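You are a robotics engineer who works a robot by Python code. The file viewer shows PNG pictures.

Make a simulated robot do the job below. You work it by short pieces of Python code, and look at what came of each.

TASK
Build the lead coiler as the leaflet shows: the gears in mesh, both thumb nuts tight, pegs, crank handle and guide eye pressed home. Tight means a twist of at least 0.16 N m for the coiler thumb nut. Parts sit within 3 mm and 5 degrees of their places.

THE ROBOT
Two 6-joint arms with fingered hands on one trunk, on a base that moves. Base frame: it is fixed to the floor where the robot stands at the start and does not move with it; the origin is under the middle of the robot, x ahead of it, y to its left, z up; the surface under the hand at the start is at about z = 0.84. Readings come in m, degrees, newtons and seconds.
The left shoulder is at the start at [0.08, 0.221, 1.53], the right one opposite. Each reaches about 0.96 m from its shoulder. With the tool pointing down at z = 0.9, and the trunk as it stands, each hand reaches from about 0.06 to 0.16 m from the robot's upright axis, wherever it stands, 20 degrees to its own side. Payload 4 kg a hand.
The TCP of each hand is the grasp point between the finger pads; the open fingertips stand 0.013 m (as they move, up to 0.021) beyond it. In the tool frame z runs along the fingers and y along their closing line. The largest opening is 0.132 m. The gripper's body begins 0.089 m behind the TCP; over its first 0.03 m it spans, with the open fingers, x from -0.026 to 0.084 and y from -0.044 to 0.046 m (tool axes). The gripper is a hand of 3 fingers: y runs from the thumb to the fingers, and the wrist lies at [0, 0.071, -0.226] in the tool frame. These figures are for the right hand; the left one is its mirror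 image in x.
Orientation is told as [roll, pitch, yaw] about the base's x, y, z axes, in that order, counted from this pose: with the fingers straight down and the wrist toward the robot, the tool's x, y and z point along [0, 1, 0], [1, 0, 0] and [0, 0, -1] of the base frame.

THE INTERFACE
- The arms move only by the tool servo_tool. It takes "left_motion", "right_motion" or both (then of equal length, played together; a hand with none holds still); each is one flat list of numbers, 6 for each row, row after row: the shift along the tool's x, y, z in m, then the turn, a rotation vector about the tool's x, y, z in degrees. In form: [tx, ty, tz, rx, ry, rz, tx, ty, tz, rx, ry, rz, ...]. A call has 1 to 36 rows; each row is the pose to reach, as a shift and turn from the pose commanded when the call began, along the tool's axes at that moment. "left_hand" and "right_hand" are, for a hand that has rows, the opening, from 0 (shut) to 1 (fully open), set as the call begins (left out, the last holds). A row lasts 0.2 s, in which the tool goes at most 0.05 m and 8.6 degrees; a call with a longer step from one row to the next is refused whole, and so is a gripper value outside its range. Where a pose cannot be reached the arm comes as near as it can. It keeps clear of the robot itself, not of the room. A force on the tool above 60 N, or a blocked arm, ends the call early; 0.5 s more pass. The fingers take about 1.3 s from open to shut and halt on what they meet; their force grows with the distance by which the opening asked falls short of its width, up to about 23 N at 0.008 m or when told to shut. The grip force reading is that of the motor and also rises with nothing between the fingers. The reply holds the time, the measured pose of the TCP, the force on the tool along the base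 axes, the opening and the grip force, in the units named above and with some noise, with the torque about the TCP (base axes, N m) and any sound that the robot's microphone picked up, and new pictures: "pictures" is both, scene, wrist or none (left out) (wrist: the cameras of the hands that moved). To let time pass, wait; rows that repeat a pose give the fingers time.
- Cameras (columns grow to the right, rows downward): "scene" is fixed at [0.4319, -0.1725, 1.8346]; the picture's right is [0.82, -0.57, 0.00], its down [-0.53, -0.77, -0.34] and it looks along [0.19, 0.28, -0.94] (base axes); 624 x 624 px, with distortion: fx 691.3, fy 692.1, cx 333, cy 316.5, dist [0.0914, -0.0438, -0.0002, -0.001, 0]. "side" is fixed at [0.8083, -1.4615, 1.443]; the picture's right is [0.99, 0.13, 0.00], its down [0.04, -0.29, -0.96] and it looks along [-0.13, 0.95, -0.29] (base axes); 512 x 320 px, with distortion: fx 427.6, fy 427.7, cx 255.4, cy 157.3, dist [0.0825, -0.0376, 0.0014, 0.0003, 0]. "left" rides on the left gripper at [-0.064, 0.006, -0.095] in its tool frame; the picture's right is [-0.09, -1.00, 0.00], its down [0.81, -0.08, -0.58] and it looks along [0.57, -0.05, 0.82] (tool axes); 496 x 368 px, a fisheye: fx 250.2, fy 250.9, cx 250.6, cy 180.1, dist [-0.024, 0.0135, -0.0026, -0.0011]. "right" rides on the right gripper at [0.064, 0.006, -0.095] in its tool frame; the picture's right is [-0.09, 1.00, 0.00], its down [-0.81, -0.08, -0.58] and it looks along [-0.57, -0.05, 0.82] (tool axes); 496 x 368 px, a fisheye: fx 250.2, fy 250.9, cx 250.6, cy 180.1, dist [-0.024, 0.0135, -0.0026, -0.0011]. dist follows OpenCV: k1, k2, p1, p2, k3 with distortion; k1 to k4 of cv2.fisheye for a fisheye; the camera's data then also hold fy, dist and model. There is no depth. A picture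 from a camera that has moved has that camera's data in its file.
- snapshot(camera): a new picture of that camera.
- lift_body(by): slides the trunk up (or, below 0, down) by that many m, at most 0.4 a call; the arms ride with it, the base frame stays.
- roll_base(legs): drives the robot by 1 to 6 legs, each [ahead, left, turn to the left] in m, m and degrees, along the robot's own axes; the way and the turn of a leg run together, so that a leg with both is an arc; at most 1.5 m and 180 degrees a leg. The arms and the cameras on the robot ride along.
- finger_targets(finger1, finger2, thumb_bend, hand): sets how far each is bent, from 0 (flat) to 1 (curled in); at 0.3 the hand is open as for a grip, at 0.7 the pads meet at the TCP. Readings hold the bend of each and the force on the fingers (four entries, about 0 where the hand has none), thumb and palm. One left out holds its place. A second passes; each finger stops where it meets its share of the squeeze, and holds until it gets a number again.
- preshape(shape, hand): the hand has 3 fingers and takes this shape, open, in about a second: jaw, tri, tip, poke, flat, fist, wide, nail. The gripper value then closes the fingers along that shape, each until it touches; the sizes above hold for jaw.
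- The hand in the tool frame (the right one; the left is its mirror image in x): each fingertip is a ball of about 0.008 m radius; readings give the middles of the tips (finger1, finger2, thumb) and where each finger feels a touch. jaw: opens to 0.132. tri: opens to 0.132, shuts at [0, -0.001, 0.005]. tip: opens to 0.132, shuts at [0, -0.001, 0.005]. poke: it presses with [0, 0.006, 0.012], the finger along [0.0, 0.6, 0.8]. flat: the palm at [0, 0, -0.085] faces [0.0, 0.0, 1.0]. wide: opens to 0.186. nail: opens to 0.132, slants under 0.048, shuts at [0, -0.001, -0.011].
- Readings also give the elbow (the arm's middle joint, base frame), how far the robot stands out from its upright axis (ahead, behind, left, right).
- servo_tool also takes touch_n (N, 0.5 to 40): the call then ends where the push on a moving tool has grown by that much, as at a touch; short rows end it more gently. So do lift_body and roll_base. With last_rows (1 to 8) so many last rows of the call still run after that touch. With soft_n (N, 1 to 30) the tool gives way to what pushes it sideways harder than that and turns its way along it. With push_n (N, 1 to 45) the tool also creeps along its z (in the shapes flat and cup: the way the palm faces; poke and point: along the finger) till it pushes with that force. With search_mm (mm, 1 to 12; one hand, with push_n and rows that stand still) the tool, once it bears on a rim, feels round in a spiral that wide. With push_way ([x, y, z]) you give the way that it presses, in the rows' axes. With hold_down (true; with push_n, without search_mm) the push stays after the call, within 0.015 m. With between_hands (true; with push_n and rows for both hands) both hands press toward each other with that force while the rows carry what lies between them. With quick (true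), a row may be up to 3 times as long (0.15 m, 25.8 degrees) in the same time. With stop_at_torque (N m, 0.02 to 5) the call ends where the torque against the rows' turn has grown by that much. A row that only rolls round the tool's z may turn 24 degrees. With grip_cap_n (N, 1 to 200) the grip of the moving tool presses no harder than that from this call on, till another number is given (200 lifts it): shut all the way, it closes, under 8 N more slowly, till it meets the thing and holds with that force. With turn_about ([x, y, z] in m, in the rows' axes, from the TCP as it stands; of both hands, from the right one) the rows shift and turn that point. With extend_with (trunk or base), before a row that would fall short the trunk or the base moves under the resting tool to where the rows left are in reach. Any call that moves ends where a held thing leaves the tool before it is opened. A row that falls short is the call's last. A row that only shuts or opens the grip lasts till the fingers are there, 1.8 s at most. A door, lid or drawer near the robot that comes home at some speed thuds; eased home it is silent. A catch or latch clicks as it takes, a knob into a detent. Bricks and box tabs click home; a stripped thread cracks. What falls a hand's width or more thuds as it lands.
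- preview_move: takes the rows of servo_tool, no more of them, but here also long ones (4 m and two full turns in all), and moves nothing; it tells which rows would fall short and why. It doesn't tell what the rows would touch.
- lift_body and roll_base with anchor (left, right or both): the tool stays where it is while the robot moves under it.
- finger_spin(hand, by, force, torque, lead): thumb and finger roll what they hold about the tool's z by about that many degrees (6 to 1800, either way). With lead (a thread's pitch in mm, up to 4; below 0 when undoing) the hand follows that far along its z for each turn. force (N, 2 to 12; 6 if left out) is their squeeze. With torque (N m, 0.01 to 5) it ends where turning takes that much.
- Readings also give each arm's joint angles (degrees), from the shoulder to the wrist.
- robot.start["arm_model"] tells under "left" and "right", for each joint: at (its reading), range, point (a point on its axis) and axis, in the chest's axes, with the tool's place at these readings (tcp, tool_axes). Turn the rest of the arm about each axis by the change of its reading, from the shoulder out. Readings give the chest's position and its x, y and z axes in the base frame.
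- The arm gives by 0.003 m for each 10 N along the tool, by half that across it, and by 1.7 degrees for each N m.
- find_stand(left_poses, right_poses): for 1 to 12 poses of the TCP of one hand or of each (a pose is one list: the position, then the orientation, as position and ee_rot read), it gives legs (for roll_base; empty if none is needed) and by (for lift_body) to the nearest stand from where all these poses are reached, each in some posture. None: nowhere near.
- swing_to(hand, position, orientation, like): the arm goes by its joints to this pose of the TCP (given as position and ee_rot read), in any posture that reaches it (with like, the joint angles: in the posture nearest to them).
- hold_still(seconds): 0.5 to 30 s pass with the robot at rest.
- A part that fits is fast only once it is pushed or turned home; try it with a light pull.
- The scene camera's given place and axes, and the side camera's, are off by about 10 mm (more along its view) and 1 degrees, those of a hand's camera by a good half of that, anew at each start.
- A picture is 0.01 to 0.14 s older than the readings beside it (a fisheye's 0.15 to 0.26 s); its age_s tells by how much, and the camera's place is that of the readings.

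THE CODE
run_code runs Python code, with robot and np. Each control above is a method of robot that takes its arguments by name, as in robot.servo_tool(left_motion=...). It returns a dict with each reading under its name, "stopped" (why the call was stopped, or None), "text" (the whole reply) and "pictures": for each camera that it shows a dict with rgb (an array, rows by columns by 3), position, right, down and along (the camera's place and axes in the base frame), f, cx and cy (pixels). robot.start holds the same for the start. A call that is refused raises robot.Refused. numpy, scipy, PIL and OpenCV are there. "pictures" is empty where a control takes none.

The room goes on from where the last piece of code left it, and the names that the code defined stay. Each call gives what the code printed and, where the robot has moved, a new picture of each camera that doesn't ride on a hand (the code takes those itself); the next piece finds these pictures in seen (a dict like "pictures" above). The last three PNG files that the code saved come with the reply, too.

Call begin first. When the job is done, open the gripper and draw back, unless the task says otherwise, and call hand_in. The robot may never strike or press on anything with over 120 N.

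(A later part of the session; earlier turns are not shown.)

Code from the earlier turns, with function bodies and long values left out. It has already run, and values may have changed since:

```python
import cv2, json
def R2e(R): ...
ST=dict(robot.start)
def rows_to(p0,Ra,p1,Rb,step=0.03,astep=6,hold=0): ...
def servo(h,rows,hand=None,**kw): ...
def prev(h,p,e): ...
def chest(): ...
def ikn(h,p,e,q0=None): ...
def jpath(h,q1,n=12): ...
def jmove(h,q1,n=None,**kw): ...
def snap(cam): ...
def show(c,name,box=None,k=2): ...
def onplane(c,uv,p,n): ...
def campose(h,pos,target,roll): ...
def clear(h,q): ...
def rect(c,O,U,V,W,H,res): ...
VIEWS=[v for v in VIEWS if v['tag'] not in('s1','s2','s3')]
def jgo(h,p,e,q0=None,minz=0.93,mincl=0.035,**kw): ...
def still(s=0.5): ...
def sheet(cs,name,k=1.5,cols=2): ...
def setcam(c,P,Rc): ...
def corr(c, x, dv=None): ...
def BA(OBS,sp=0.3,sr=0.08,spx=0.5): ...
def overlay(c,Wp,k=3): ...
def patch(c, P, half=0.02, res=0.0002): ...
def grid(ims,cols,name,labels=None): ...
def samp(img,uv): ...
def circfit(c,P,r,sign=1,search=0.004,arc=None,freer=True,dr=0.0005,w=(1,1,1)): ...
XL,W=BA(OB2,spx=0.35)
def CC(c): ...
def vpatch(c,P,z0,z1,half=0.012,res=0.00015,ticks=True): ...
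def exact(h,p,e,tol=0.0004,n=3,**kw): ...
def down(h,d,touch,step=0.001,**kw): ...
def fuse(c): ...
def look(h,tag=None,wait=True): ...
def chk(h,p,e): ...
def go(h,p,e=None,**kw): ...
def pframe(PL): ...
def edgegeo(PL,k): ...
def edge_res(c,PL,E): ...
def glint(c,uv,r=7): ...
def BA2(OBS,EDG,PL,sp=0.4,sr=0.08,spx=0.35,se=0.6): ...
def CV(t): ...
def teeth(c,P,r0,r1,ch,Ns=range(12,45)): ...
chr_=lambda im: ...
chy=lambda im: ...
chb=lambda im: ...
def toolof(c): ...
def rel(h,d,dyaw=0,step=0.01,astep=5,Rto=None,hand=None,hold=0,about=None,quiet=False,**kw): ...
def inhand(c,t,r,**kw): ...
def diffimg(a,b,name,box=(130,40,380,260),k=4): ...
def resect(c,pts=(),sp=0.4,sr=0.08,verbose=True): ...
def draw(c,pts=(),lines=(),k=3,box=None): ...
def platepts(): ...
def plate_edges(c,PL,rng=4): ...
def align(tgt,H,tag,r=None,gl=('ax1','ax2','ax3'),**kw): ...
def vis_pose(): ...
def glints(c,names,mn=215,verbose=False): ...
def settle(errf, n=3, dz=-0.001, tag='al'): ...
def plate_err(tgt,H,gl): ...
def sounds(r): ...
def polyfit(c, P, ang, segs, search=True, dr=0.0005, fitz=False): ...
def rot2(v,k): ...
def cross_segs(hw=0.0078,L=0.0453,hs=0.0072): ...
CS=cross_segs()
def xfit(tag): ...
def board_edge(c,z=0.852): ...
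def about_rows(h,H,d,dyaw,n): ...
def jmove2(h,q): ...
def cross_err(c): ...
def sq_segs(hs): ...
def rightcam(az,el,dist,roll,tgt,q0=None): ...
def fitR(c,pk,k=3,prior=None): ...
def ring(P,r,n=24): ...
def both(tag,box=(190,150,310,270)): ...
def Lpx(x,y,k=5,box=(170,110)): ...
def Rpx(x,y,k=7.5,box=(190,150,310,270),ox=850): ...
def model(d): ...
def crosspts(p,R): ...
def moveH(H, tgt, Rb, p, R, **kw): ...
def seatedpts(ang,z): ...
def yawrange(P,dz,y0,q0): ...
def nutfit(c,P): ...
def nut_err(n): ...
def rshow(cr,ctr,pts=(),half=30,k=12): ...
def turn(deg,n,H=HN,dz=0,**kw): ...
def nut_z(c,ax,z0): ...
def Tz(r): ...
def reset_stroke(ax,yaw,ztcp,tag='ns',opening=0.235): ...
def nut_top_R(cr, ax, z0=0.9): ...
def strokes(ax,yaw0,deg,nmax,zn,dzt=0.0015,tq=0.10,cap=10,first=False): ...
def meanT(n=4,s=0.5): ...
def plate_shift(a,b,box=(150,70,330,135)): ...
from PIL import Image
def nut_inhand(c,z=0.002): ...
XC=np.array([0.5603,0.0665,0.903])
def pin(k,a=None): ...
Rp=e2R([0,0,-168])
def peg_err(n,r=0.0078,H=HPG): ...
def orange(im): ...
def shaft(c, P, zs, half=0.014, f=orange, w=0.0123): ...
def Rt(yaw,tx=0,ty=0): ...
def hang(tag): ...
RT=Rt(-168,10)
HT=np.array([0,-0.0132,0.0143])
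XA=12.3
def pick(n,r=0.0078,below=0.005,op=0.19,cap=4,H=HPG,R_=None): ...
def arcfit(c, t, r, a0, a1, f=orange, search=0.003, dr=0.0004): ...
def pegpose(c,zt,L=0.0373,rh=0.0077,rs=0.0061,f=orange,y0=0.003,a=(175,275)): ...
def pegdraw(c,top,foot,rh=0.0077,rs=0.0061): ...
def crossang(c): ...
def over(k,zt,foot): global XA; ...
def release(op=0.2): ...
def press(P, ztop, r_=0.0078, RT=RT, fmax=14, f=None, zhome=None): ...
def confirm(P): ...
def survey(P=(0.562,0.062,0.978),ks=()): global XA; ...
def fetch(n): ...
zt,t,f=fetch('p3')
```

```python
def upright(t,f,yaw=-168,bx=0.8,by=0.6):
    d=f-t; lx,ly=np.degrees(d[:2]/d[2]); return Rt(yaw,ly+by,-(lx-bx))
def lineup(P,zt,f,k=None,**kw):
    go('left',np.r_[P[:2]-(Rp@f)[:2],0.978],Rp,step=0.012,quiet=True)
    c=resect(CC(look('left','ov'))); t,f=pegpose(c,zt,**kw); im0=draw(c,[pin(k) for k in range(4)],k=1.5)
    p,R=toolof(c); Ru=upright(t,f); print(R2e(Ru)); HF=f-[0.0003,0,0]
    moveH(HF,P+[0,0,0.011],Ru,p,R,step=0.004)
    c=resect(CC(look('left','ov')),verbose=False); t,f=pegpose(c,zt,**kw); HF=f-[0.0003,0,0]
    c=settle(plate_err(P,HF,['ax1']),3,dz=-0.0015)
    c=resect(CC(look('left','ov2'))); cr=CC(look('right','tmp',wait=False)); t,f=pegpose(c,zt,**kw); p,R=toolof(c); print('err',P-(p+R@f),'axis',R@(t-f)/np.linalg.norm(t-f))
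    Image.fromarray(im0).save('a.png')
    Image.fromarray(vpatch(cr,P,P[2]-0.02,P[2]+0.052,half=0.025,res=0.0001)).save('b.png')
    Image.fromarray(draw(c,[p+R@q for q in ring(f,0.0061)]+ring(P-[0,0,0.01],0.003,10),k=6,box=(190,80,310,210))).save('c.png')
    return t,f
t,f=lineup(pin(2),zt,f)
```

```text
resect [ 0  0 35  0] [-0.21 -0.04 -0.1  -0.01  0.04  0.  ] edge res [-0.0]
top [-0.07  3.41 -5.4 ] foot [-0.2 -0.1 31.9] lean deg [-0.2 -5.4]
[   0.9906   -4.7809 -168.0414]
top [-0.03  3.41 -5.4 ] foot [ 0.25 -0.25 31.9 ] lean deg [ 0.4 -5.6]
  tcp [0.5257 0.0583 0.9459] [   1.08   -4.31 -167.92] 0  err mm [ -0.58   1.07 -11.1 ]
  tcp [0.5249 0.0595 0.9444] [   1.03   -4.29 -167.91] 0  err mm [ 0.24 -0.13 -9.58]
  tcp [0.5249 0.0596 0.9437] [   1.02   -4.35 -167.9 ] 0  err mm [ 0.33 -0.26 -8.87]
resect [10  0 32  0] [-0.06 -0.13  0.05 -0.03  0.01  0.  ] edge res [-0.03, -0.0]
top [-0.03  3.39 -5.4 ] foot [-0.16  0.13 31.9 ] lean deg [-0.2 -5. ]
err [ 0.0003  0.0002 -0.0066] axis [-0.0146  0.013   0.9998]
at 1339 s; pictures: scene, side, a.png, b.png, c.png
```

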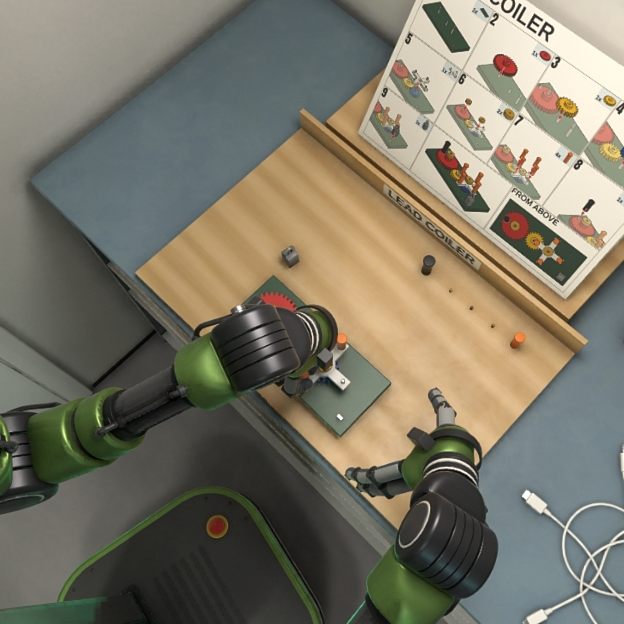

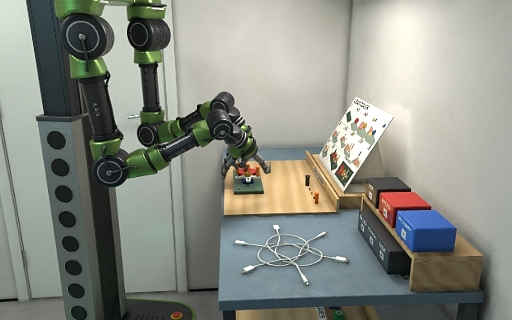

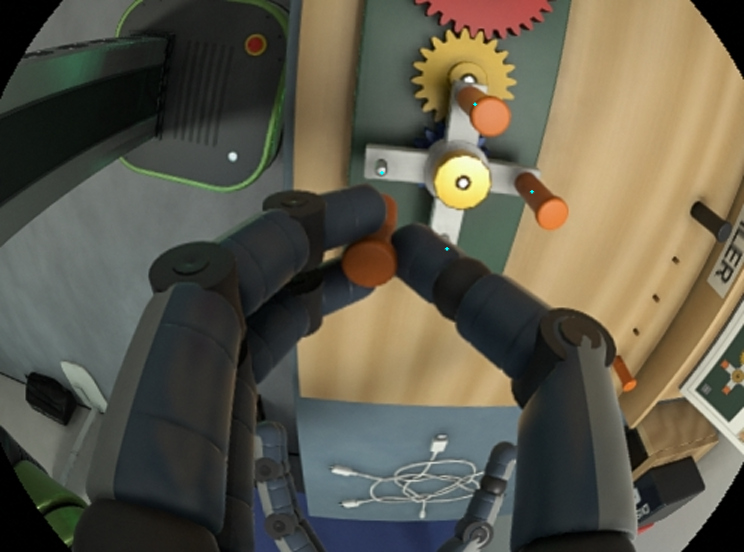

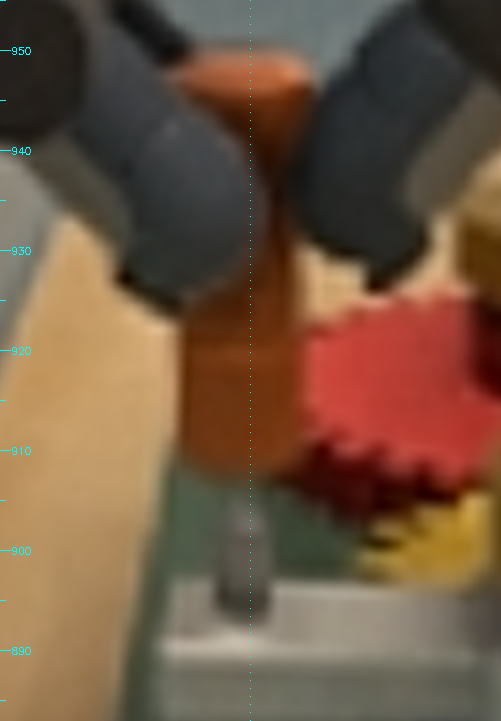

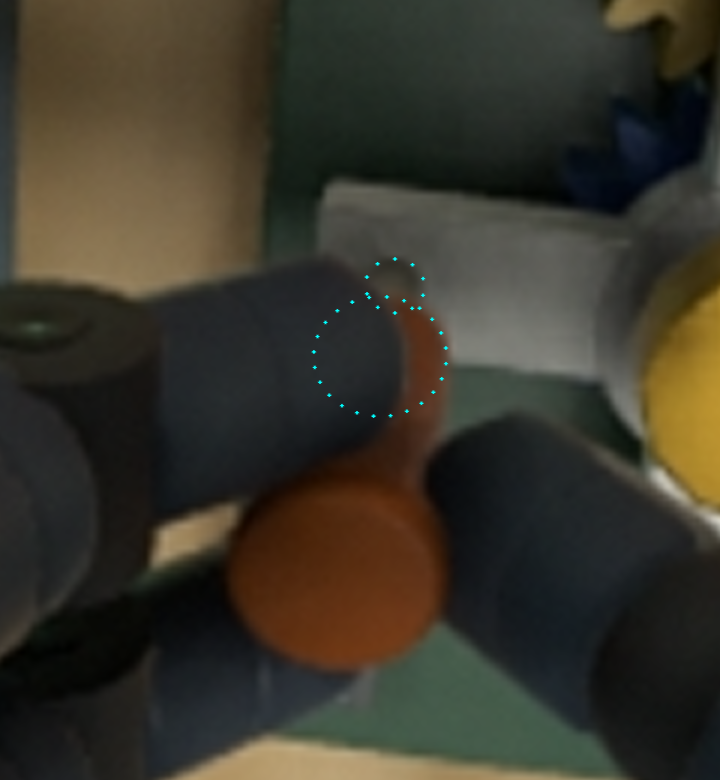

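```python
def seton(P,zt,d=0.0125,**kw):
    r=down('left',d,3.0,step=0.0006); sounds(r)
    c=resect(CC(look('left','ov3'))); cr=CC(look('right','tmp',wait=False)); t,f=pegpose(c,zt,**kw); p,R=toolof(c); print('foot',p+R@f,'top',p+R@t,'pin',P,ST['left_mean force'])
    Image.fromarray(vpatch(cr,P,P[2]-0.02,P[2]+0.052,half=0.025,res=0.0001)).save('b.png')
    Image.fromarray(draw(c,[p+R@q for q in ring(f,0.0061)]+ring(P-[0,0,0.01],0.003,10),k=6,box=(190,80,310,210))).save('c.png')
seton(pin(2),zt)
```

```text
left t=1343.7 p [0.5247 0.0594 0.9302] e [1.1, -4.3, -168.0] F [-0.5, -0.1, 3.5] T [0.0, 0.02, 0.01] w 0.0025 g 3.8 stop: None
resect [15  0 29  0] [ 0.22 -0.03  0.19 -0.02 -0.03  0.02] edge res [0.01, -0.01]
top [ 0.79  3.63 -5.4 ] foot [-0.13  1.04 31.9 ] lean deg [-1.4 -4. ]
foot [0.5226 0.0579 0.8986] top [0.5227 0.0578 0.936 ] pin [0.5232 0.0584 0.903 ] [0.02, 0.05, 2.98]
at 1344 s; pictures: scene, side, b.png, c.png
```

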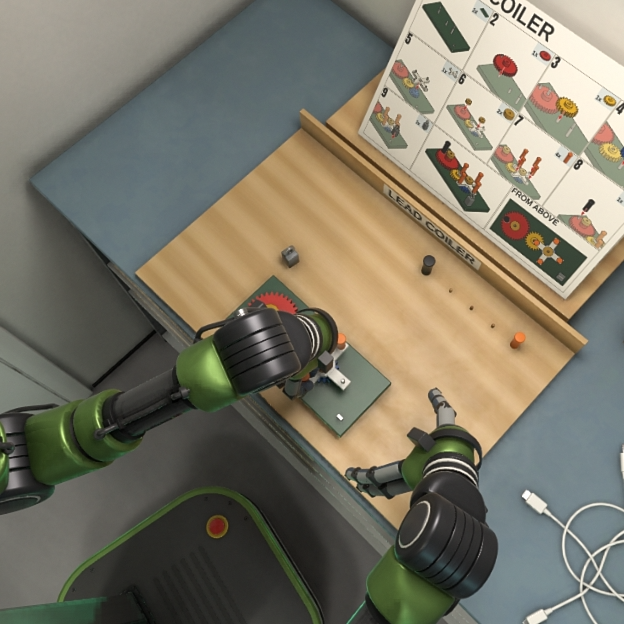

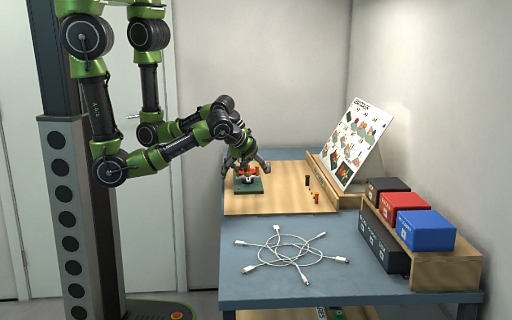

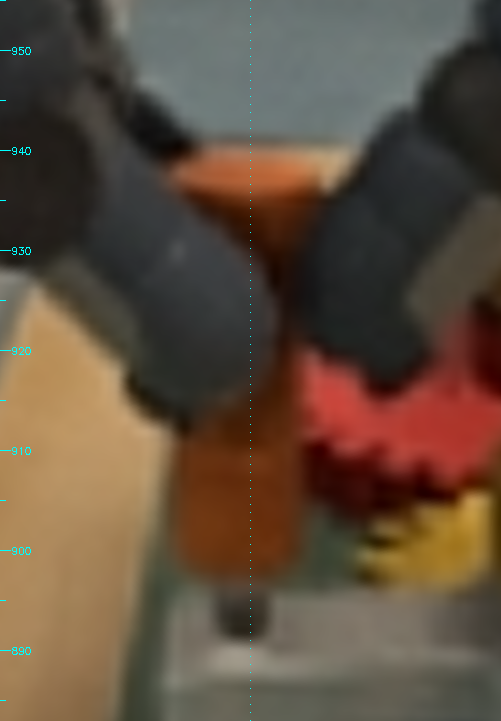

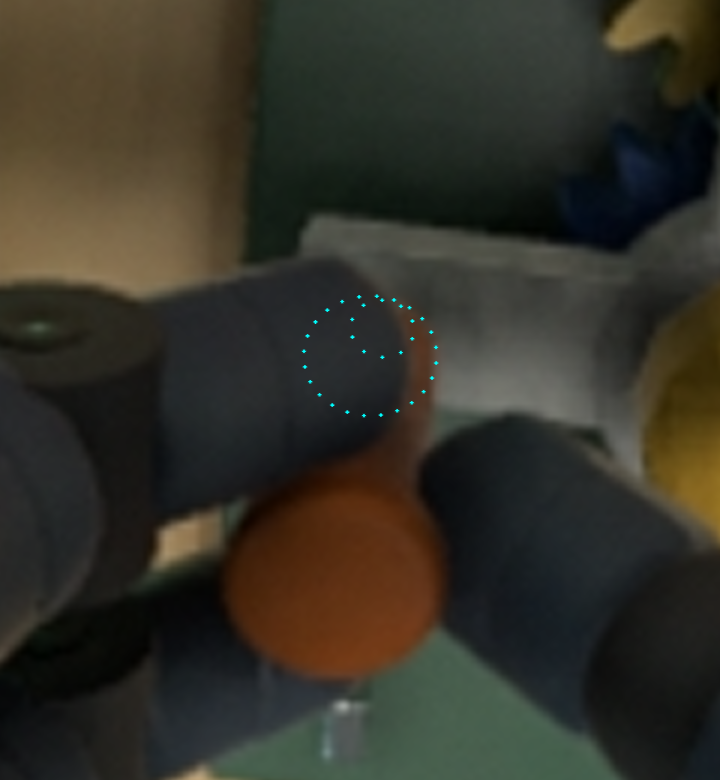

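```python
q,e=ikn('left',pin(2)+[0,0,0.027]-RT@HT,RT); print(q,e); assert e<1
release()
sn=press(pin(2),0.936)
```

```text
[ -25.7092  -17.585     0.      132.3094  -29.1999  -73.7969 -144.6103] 2.660936584575008e-13
head off its pin, mm [ 0.6 -0.9]
  tcp [0.5087 0.0553 0.9548] [  -0.24    9.91 -167.95] 0  err mm [-0.51 -0.41 -7.03]
  tcp [0.5081 0.0543 0.9541] [  -0.24    9.8  -167.94] 0  err mm [ 0.15  0.52 -6.26]
left t=1356.7 p [0.5079 0.055  0.9493] e [-0.4, 9.9, -167.9] F [-0.1, 0.4, 0.8] T [0.0, -0.02, 0.01] w 0.0068 g 0.1 stop: stopped in row 10 (left hand): the force on the tool changed by as much as was asked; the commanded pose now lies on the row's line, as far along as the tool got
left t=1358.3 p [0.5087 0.0547 0.9487] e [-0.1, 10.2, -168.0] F [0.4, 0.7, 6.0] T [0.01, -0.11, 0.0] w 0.0071 g 0.1 stop: None
  nail [0.5229 0.0583 0.9368] [0.03, 0.15, 5.4]
left t=1360.5 p [0.5088 0.055  0.9482] e [-0.2, 10.4, -167.9] F [-0.3, 0.4, 9.5] T [0.04, -0.14, 0.01] w 0.0068 g 0.1 stop: None
  nail [0.5242 0.058  0.9356] [-0.16, 0.3, 9.46]
left t=1362.7 p [0.5087 0.0545 0.9442] e [-0.2, 10.5, -167.9] F [-0.8, 0.9, 9.7] T [0.05, -0.14, 0.0] w 0.0064 g 0.1 stop: None
  nail [0.5233 0.058  0.9332] [-1.31, 0.28, 10.47]
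left t=1364.6 p [0.5085 0.0545 0.9418] e [-0.2, 10.5, -167.8] F [-0.2, -0.1, 11.1] T [0.05, -0.18, 0.03] w 0.0067 g 0.1 stop: None
SOUND ['heard: snap']
  nail [0.5237 0.0577 0.9306] [-0.5, 0.42, 11.11]
snapped True
at 1365 s; pictures: scene, side, b.png
```

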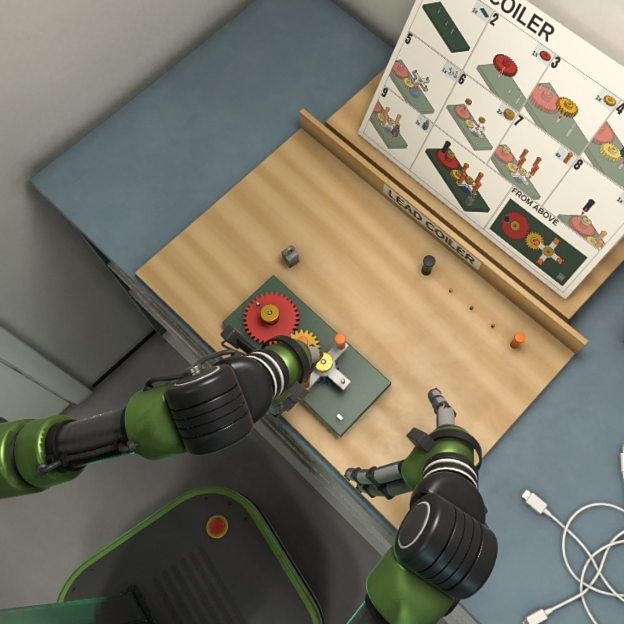

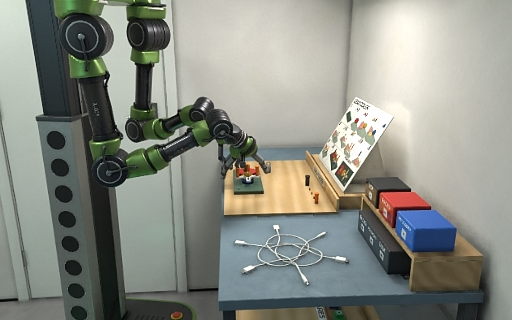

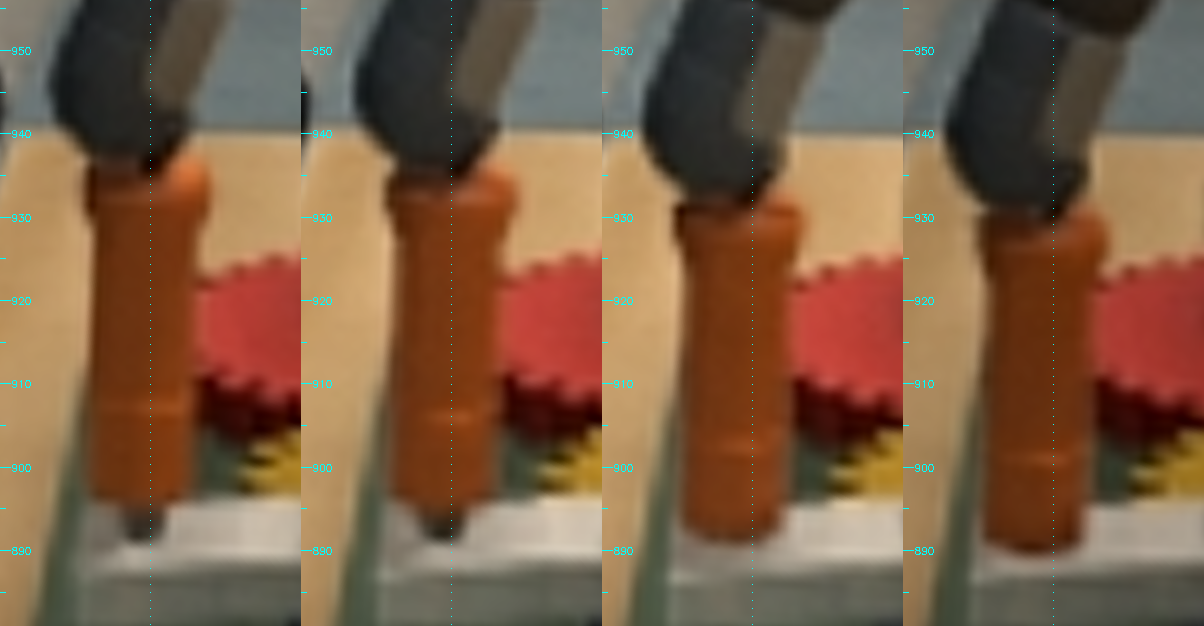

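```python
confirm(pin(2)); 
rel('left',[0,0,0.015],step=0.005,quiet=True)
c,a=survey(ks=(0,1,2)); XA=a
import shutil; shutil.copy('a.png','c.png')
zt,t,f=fetch('p4')
```

```text
left t=1366.3 p [0.5066 0.0537 0.9423] e [-0.3, 10.6, -167.9] F [-1.4, -0.3, 13.1] T [0.02, -0.2, 0.01] w 0.0075 g 0.0 stop: None
  nail [0.5225 0.0581 0.931 ] [-1.1, -0.03, 13.33]
resect [26  0  0  0] [ 0.05 -0.27  0.18 -0.06 -0.02 -0.01] edge res [-0.01]
cross 13.035561028681311
0 head off, mm [1.2 0.4]
1 head off, mm [ 1.2 -0.3]
2 head off, mm [1.8 0.5]
  tcp [ 0.8227 -0.0613  0.9063] peg [ 0.8203 -0.0611  0.8893] 5.02  err mm [  0.08   0.73 -17.04]
  tcp [ 0.8233 -0.0606  0.9046] peg [ 0.8202 -0.0605  0.8893] 5.12  err mm [ -0.71   0.62 -15.29]
  tcp [ 0.823  -0.0596  0.8867] peg [ 0.8202 -0.0605  0.8893] 4.98  err mm [-0.36 -0.44  2.63]
  tcp [ 0.8235 -0.0604  0.8857] peg [ 0.821  -0.0607  0.8893] 4.93  err mm [-0.07  0.25  3.63]
  tcp [ 0.8244 -0.0601  0.8844] peg [ 0.8216 -0.0604  0.8893] 5.09  err mm [-0.42  0.25  4.87]
before (array([-0.0004,  0.0027, -0.005 ]), 7.8) [ 0.8232 -0.061   0.884 ]
left t=1386.8 p [ 0.823  -0.0603  0.8835] e [-0.1, -0.2, -167.9] F [-0.7, 0.1, 0.6] T [-0.01, 0.03, 0.0] w 0.0034 g 3.6 stop: None
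[[-0.012, 0.009, 0.0059], [0.0119, 0.0091, 0.0043], [0.0, -0.0115, 0.0044]]
zt -0.005269475672638357 (array([ 0.0001,  0.0029, -0.0053]), 7.8)
[[-0.012, 0.0092, 0.005], [0.0119, 0.0091, 0.0043], [0.0001, -0.011, 0.0027]] [2.3, 1.8, 0.0, 0.0, 3.3, 0.0]
top [-0.57  2.48 -5.27] foot [-0.62  2.43 32.03] lean deg [-0.1 -0.1]
top [ 0.58  3.22 -5.27] foot [ 0.22  1.78 32.03] lean deg [-0.6 -2.2]
top [ 0.83  3.65 -5.27] foot [ 0.71  1.05 32.03] lean deg [-0.2 -4. ]
top [ 0.84  3.74 -5.27] foot [ 1.02  0.97 32.03] lean deg [ 0.3 -4.2]
[[-0.012, 0.0092, 0.005], [0.0119, 0.0091, 0.0043], [-0.0004, -0.0115, 0.0041]] [2.2, 1.8, 0.1, 0.0, 3.1, 0.0]
at 1394 s; pictures: scene, side, b.png, c.png, a.png
```

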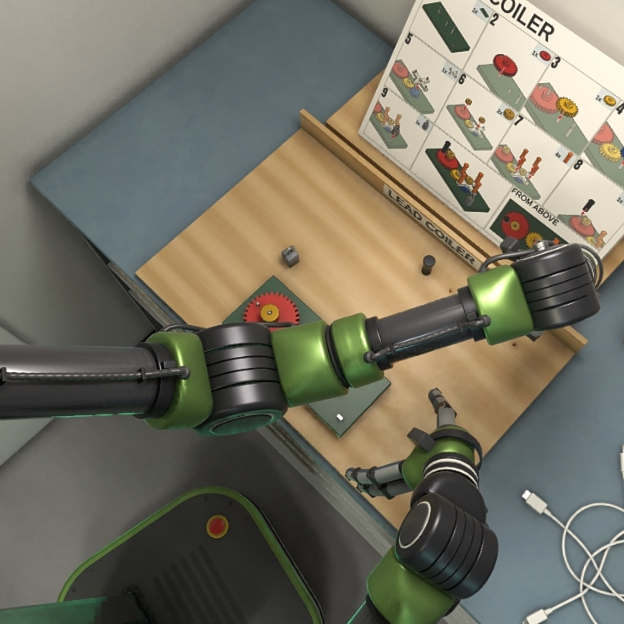

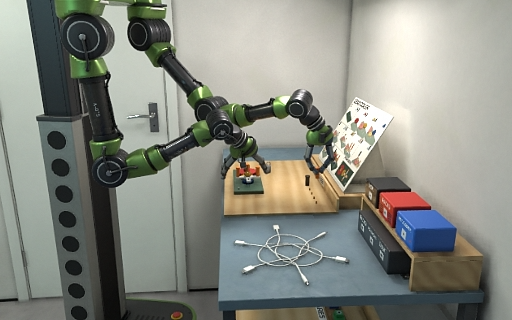

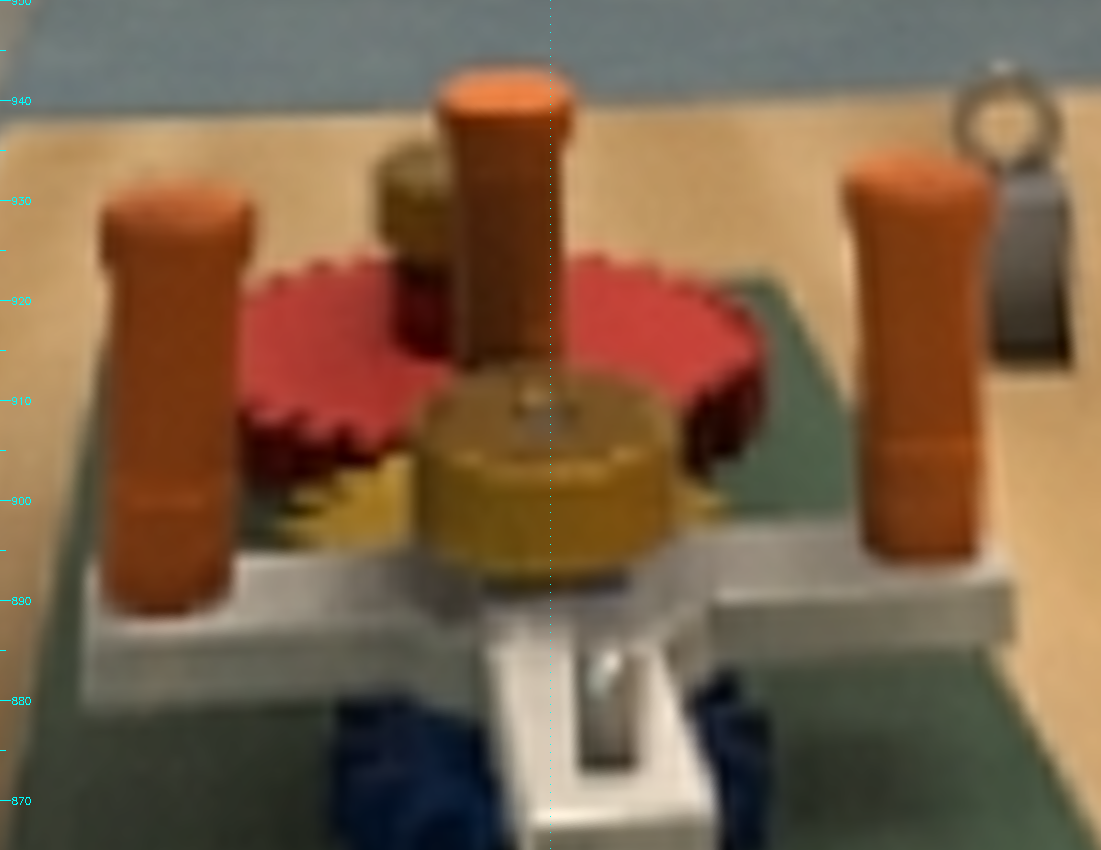

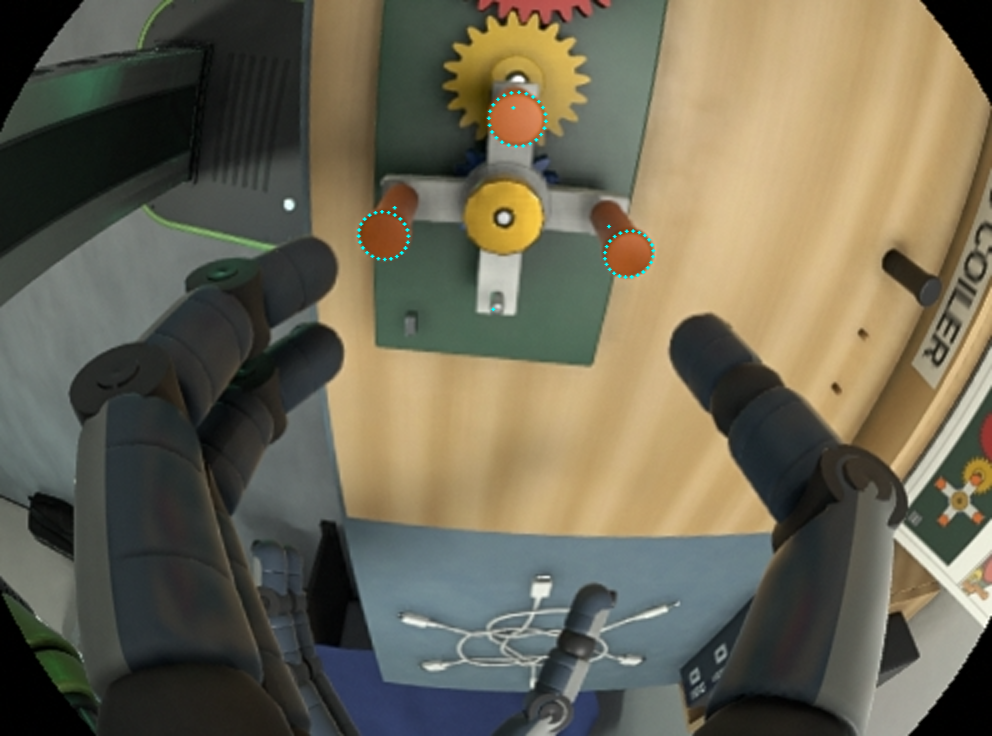

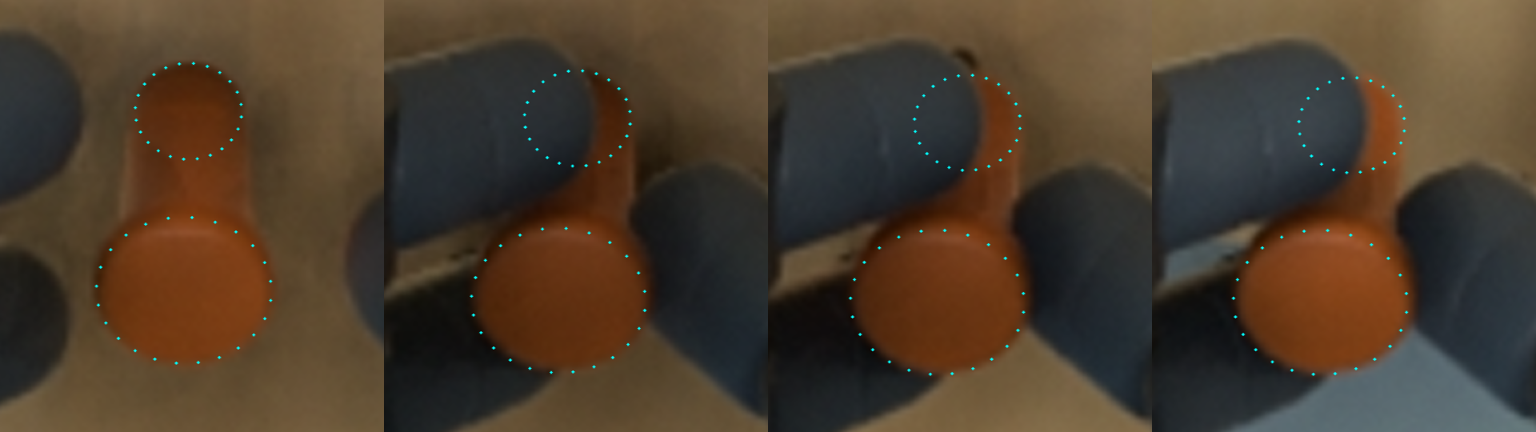

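```python
go('left',[0.74,0.035,0.98],Rp,step=0.012,quiet=True)
go('left',np.r_[pin(3)[:2]+[0.003,0.0],0.982],Rp,step=0.012,quiet=True)
c=resect(CC(look('left','ov')))
print(polyfit(c,np.r_[XC[:2],0.893],XA,CS))
im=patch(c,pin(3),0.015,0.00005); n=im.shape[0]//2; cv2.circle(im,(n,n),60,(0,255,255),1)
im2=patch(c,np.r_[XC[:2],0.9085],0.015,0.00005); cv2.circle(im2,(n,n),60,(0,255,255),1)
Image.fromarray(np.hstack([im,im2])).save('a.png')
t,f=pegpose(c,zt)
```

```text
resect [1 0 0 0] [-0.03  0.13 -0.07  0.02  0.01  0.  ] edge res [-0.22]
(array([0.5605, 0.0667, 0.893 ]), np.float64(13.019151522786803), np.float64(27.15336076380354))
top [ 0.58  3.07 -5.27] foot [ 0.78  2.09 32.03] lean deg [ 0.3 -1.5]
at 1401 s; pictures: scene, side, a.png
```

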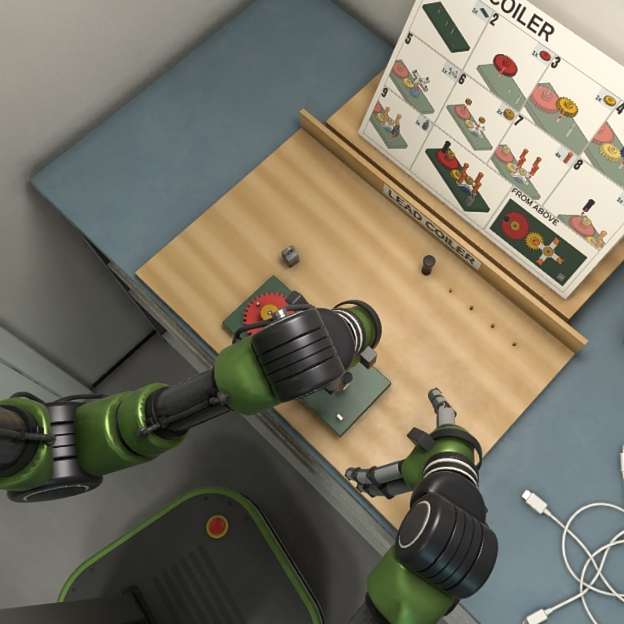

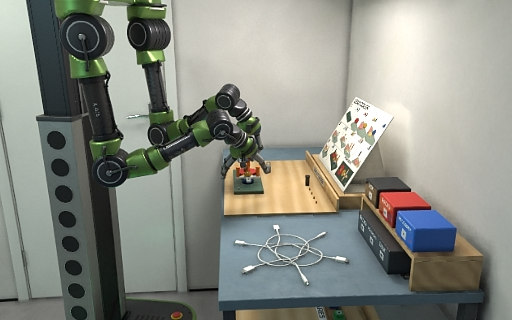

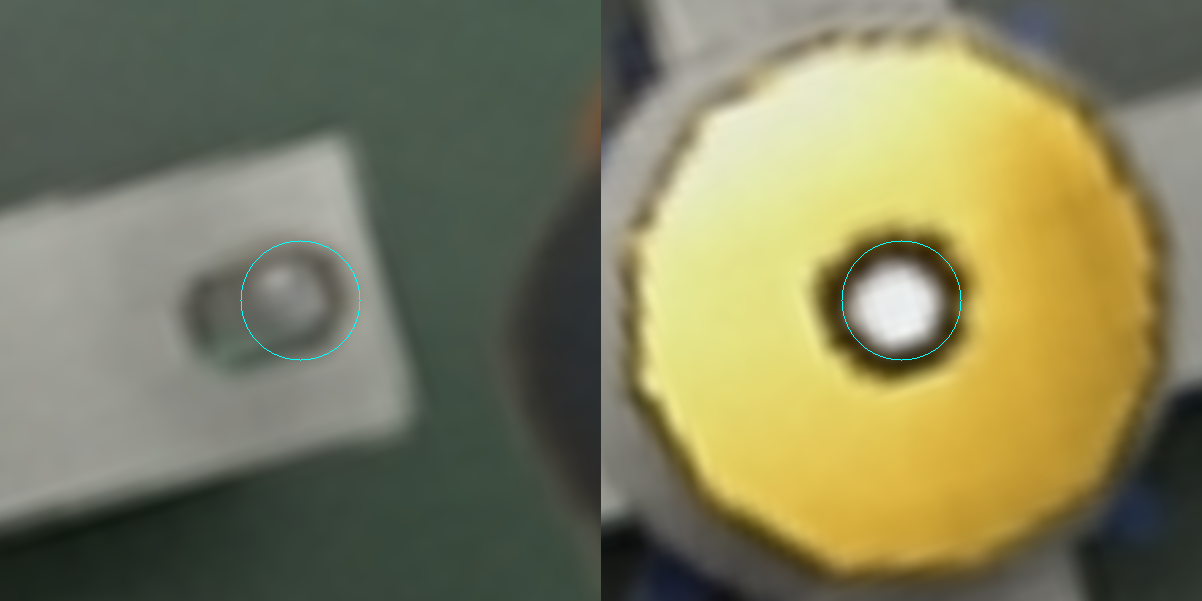

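```python
t,f=lineup(pin(3),zt,f)
```

```text
resect [0 0 0 0] [0. 0. 0. 0. 0. 0.] edge res []
top [ 0.57  3.08 -5.27] foot [ 0.23  1.79 32.03] lean deg [-0.5 -2. ]
[   1.3168   -1.3912 -168.016 ]
top [ 0.59  3.2  -5.27] foot [-1.04  2.52 32.03] lean deg [-2.5 -1. ]
  tcp [0.5705 0.0292 0.9454] [   1.05   -1.41 -167.93] 0  err mm [  1.75   0.21 -10.38]
  tcp [0.5725 0.0308 0.9426] [   1.03   -1.3  -167.89] 0  err mm [-0.32 -1.44 -7.64]
  tcp [0.5717 0.0307 0.9438] [   1.07   -1.41 -167.9 ] 0  err mm [ 0.58 -1.29 -8.82]
resect [ 0  0 23  1] [-0.5  -0.08 -0.5  -0.01  0.05  0.02] edge res [0.06, -0.56]
top [ 0.15  3.47 -5.27] foot [ 1.24  1.69 32.03] lean deg [ 1.7 -2.7]
err [-0.0017  0.0029 -0.006 ] axis [-0.0334  0.042   0.9986]
at 1409 s; pictures: scene, side, a.png, b.png, c.png
```

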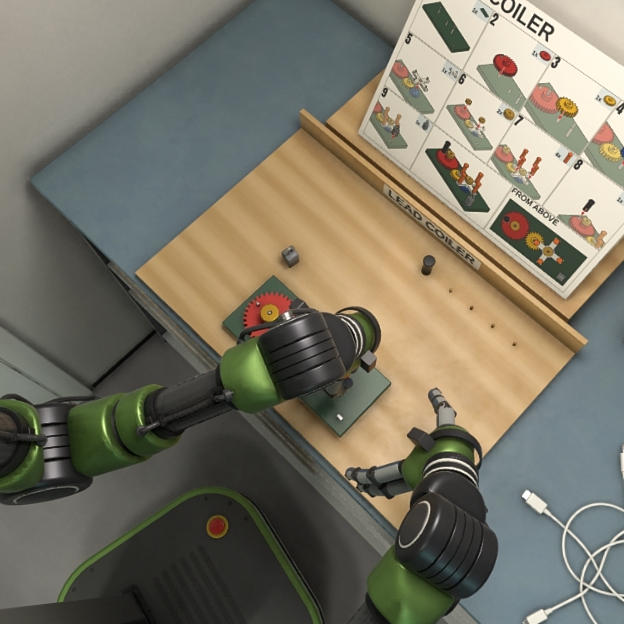

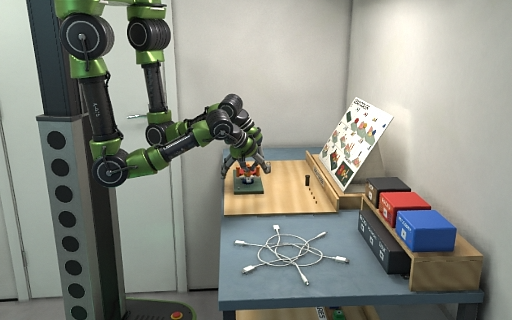

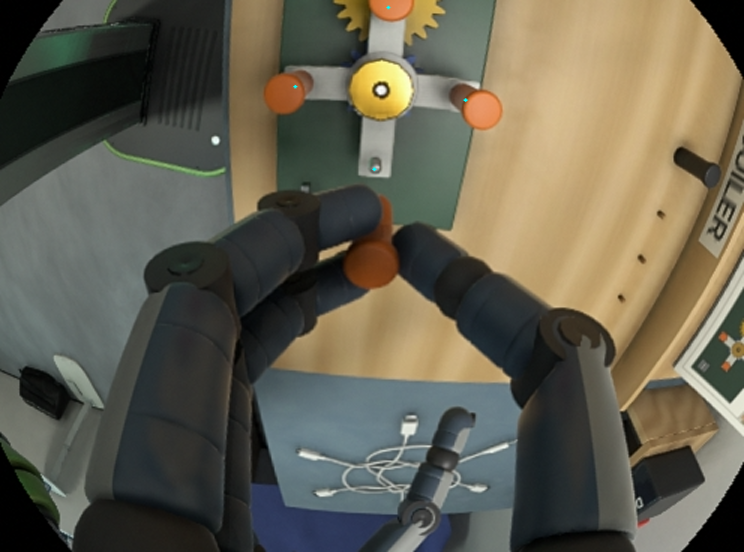

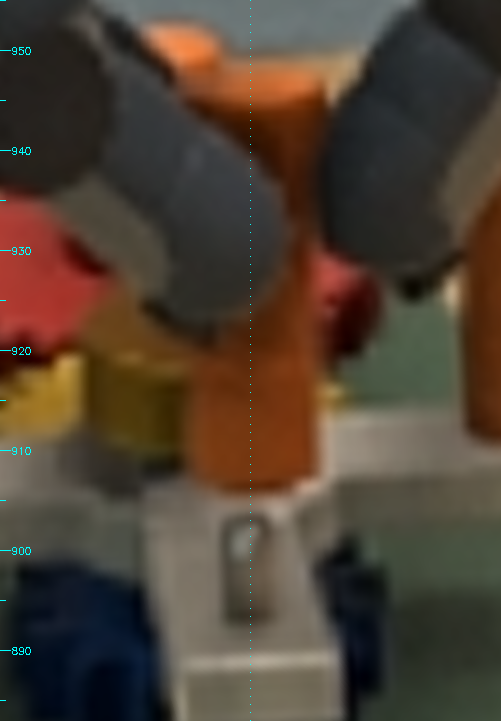

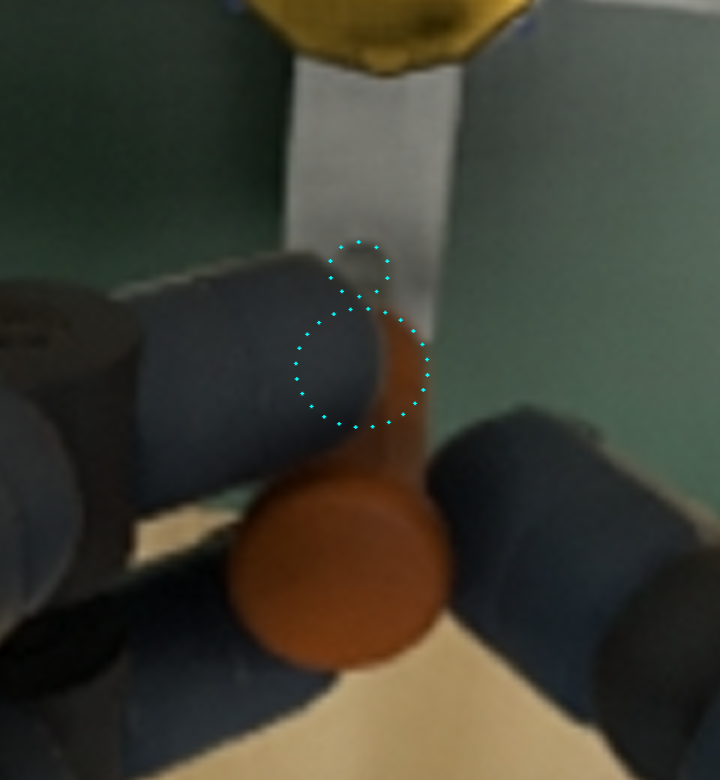

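```python
ims=[]
olds=[v for v in VIEWS if v.get('tag') in('ov','ov2','al')][-7:]
for v in olds:
    x=CC(v); t,f=pegpose(x,zt); ims.append(pegdraw(x,t,f))
c=CC(look('left','chk')); t,f=pegpose(c,zt); ims.append(pegdraw(c,t,f)); print(ST['left_fingertips'],ST['left_finger forces'])
sheet(ims,'b.png',k=0.8,cols=4)
Image.fromarray(draw(c,platepts()+[W['ax3']],k=2)).save('a.png')
```

```text
top [ 0.58  3.07 -5.27] foot [ 0.78  2.09 32.03] lean deg [ 0.3 -1.5]
top [ 0.57  3.08 -5.27] foot [ 0.23  1.79 32.03] lean deg [-0.5 -2. ]
top [ 0.59  3.2  -5.27] foot [-1.04  2.52 32.03] lean deg [-2.5 -1. ]
top [ 0.64  3.64 -5.27] foot [ 0.72  1.09 32.03] lean deg [ 0.1 -3.9]
top [ 0.64  3.75 -5.27] foot [ 0.58  1.02 32.03] lean deg [-0.1 -4.2]
top [ 0.22  3.57 -5.27] foot [ 1.05  1.88 32.03] lean deg [ 1.3 -2.6]
top [ 0.15  3.47 -5.27] foot [ 1.24  1.69 32.03] lean deg [ 1.7 -2.7]
top [ 0.12  3.45 -5.27] foot [ 1.33  1.58 32.03] lean deg [ 1.8 -2.9]
[[-0.0114, 0.0086, 0.0062], [0.0119, 0.0091, 0.0043], [0.0007, -0.0114, 0.0043]] [1.7, 2.0, 0.0, 0.0, 2.3, 0.1]
at 1410 s; pictures: scene, side, b.png, a.png
```

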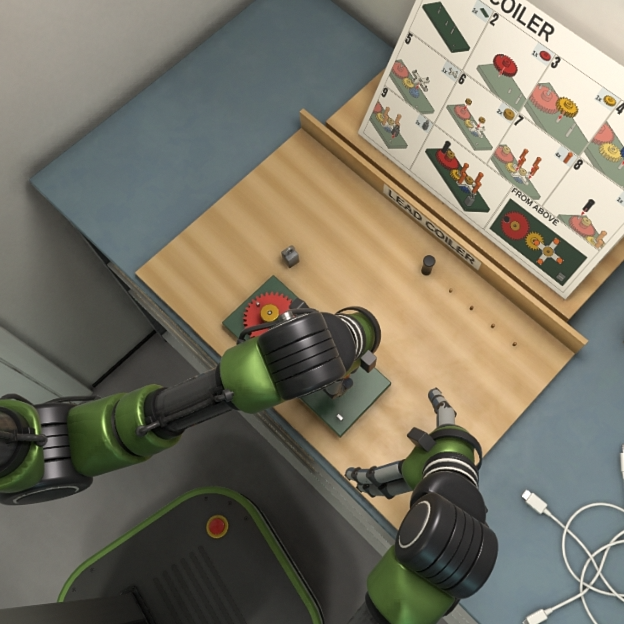

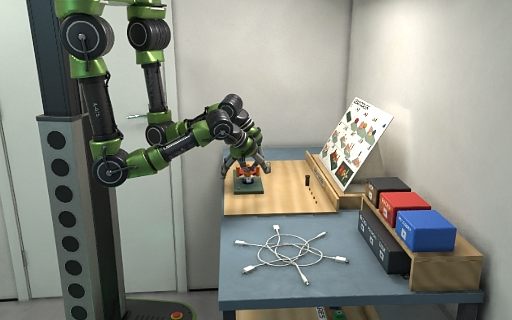

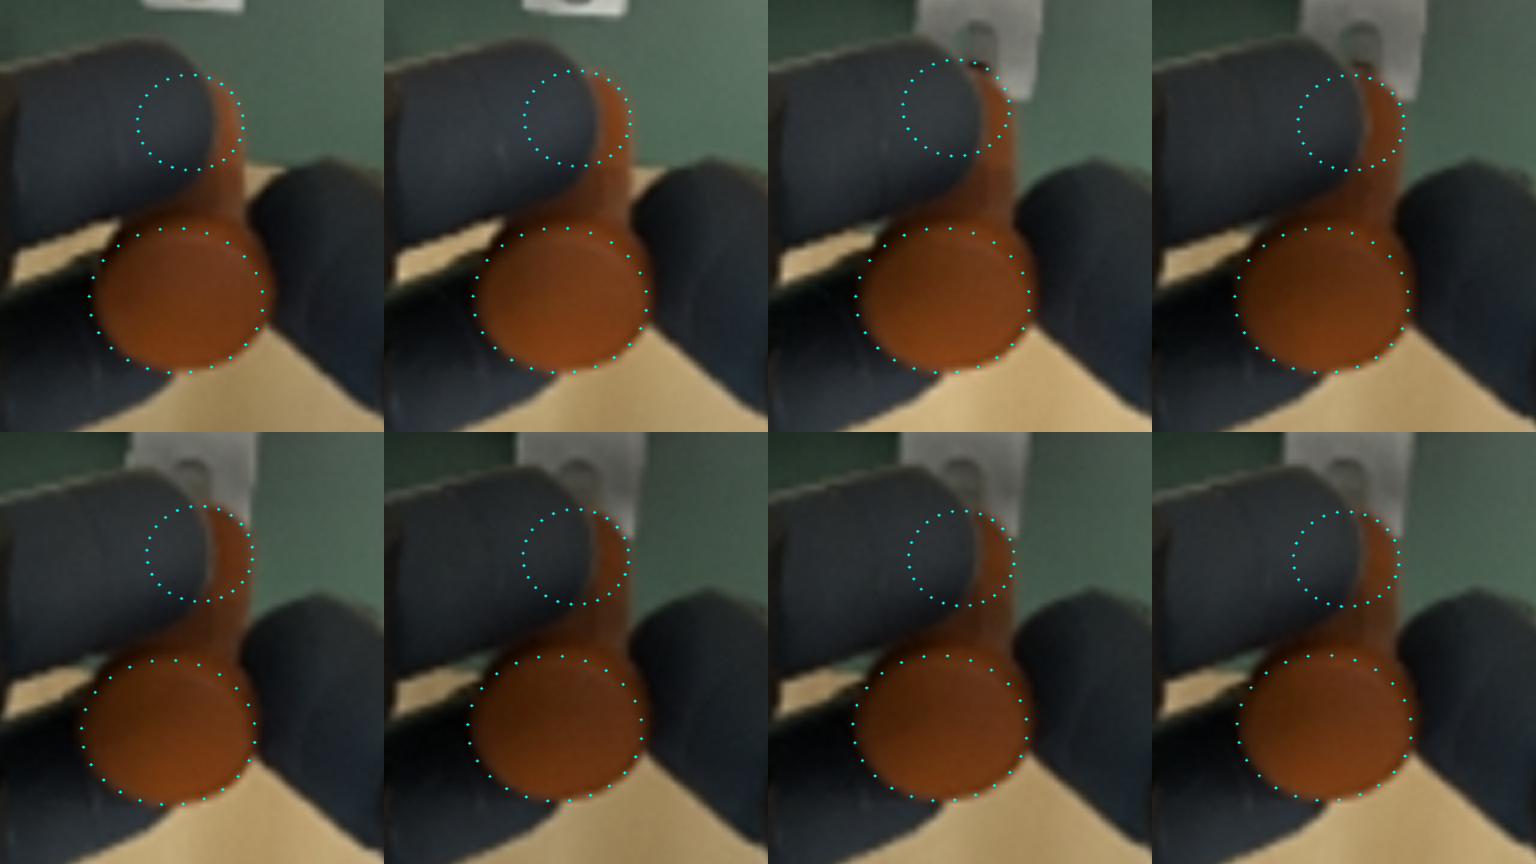

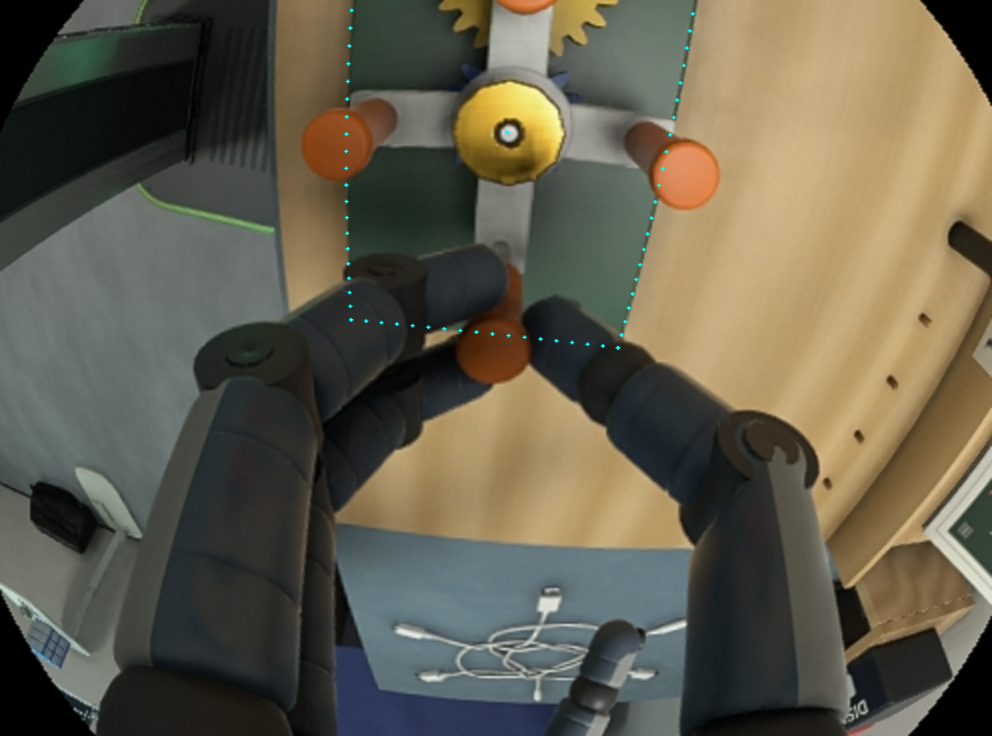

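```python
HF=np.array([0.0009,0.0017,0.032]); Ru=Rt(-168,-2.1,-0.7)
c=resect(c,glints(c,['ax3'])); p,R=toolof(c)
moveH(HF,pin(3)+[0,0.0002,0.0075],Ru,p,R)
c=settle(plate_err(pin(3)+[0,0.0002,0],HF,['ax3']),3,dz=-0.001)
c=CC(look('left','ov2')); c=resect(c,glints(c,['ax3'])); cr=CC(look('right','tmp',wait=False)); t,f=pegpose(c,zt); p,R=toolof(c); P=pin(3); print('err',P-(p+R@f),'axis',R@(t-f)/np.linalg.norm(t-f))
Image.fromarray(vpatch(cr,P,P[2]-0.02,P[2]+0.052,half=0.025,res=0.0001)).save('b.png')
Image.fromarray(draw(c,[p+R@q for q in ring(f,0.0061)]+ring(P-[0,0,0.01],0.003,10),k=6,box=(190,80,310,210))).save('c.png')
```

```text
resect [ 0  0 23  2] [-0.45 -0.07 -0.69 -0.01  0.05  0.02] edge res [0.07, -0.33]
  tcp [0.5715 0.0304 0.942 ] [  -0.42   -2.04 -167.82] 0  err mm [-0.03  0.53 -7.09]
  tcp [0.5717 0.031  0.9411] [  -0.39   -1.97 -167.82] 1  err mm [-0.26 -0.04 -6.17]
  tcp [0.5712 0.032  0.94  ] [  -0.4    -2.   -167.82] 0  err mm [ 0.25 -1.07 -5.08]
resect [ 0  0 23  3] [-0.09 -0.02 -1.38  0.    0.01 -0.02] edge res [0.03, -0.35]
top [ 0.89  3.72 -5.27] foot [ 0.55  1.15 32.03] lean deg [-0.5 -3.9]
err [ 0.0002 -0.0011 -0.0044] axis [-0.0292 -0.0227  0.9993]
at 1414 s; pictures: scene, side, b.png, c.png
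```

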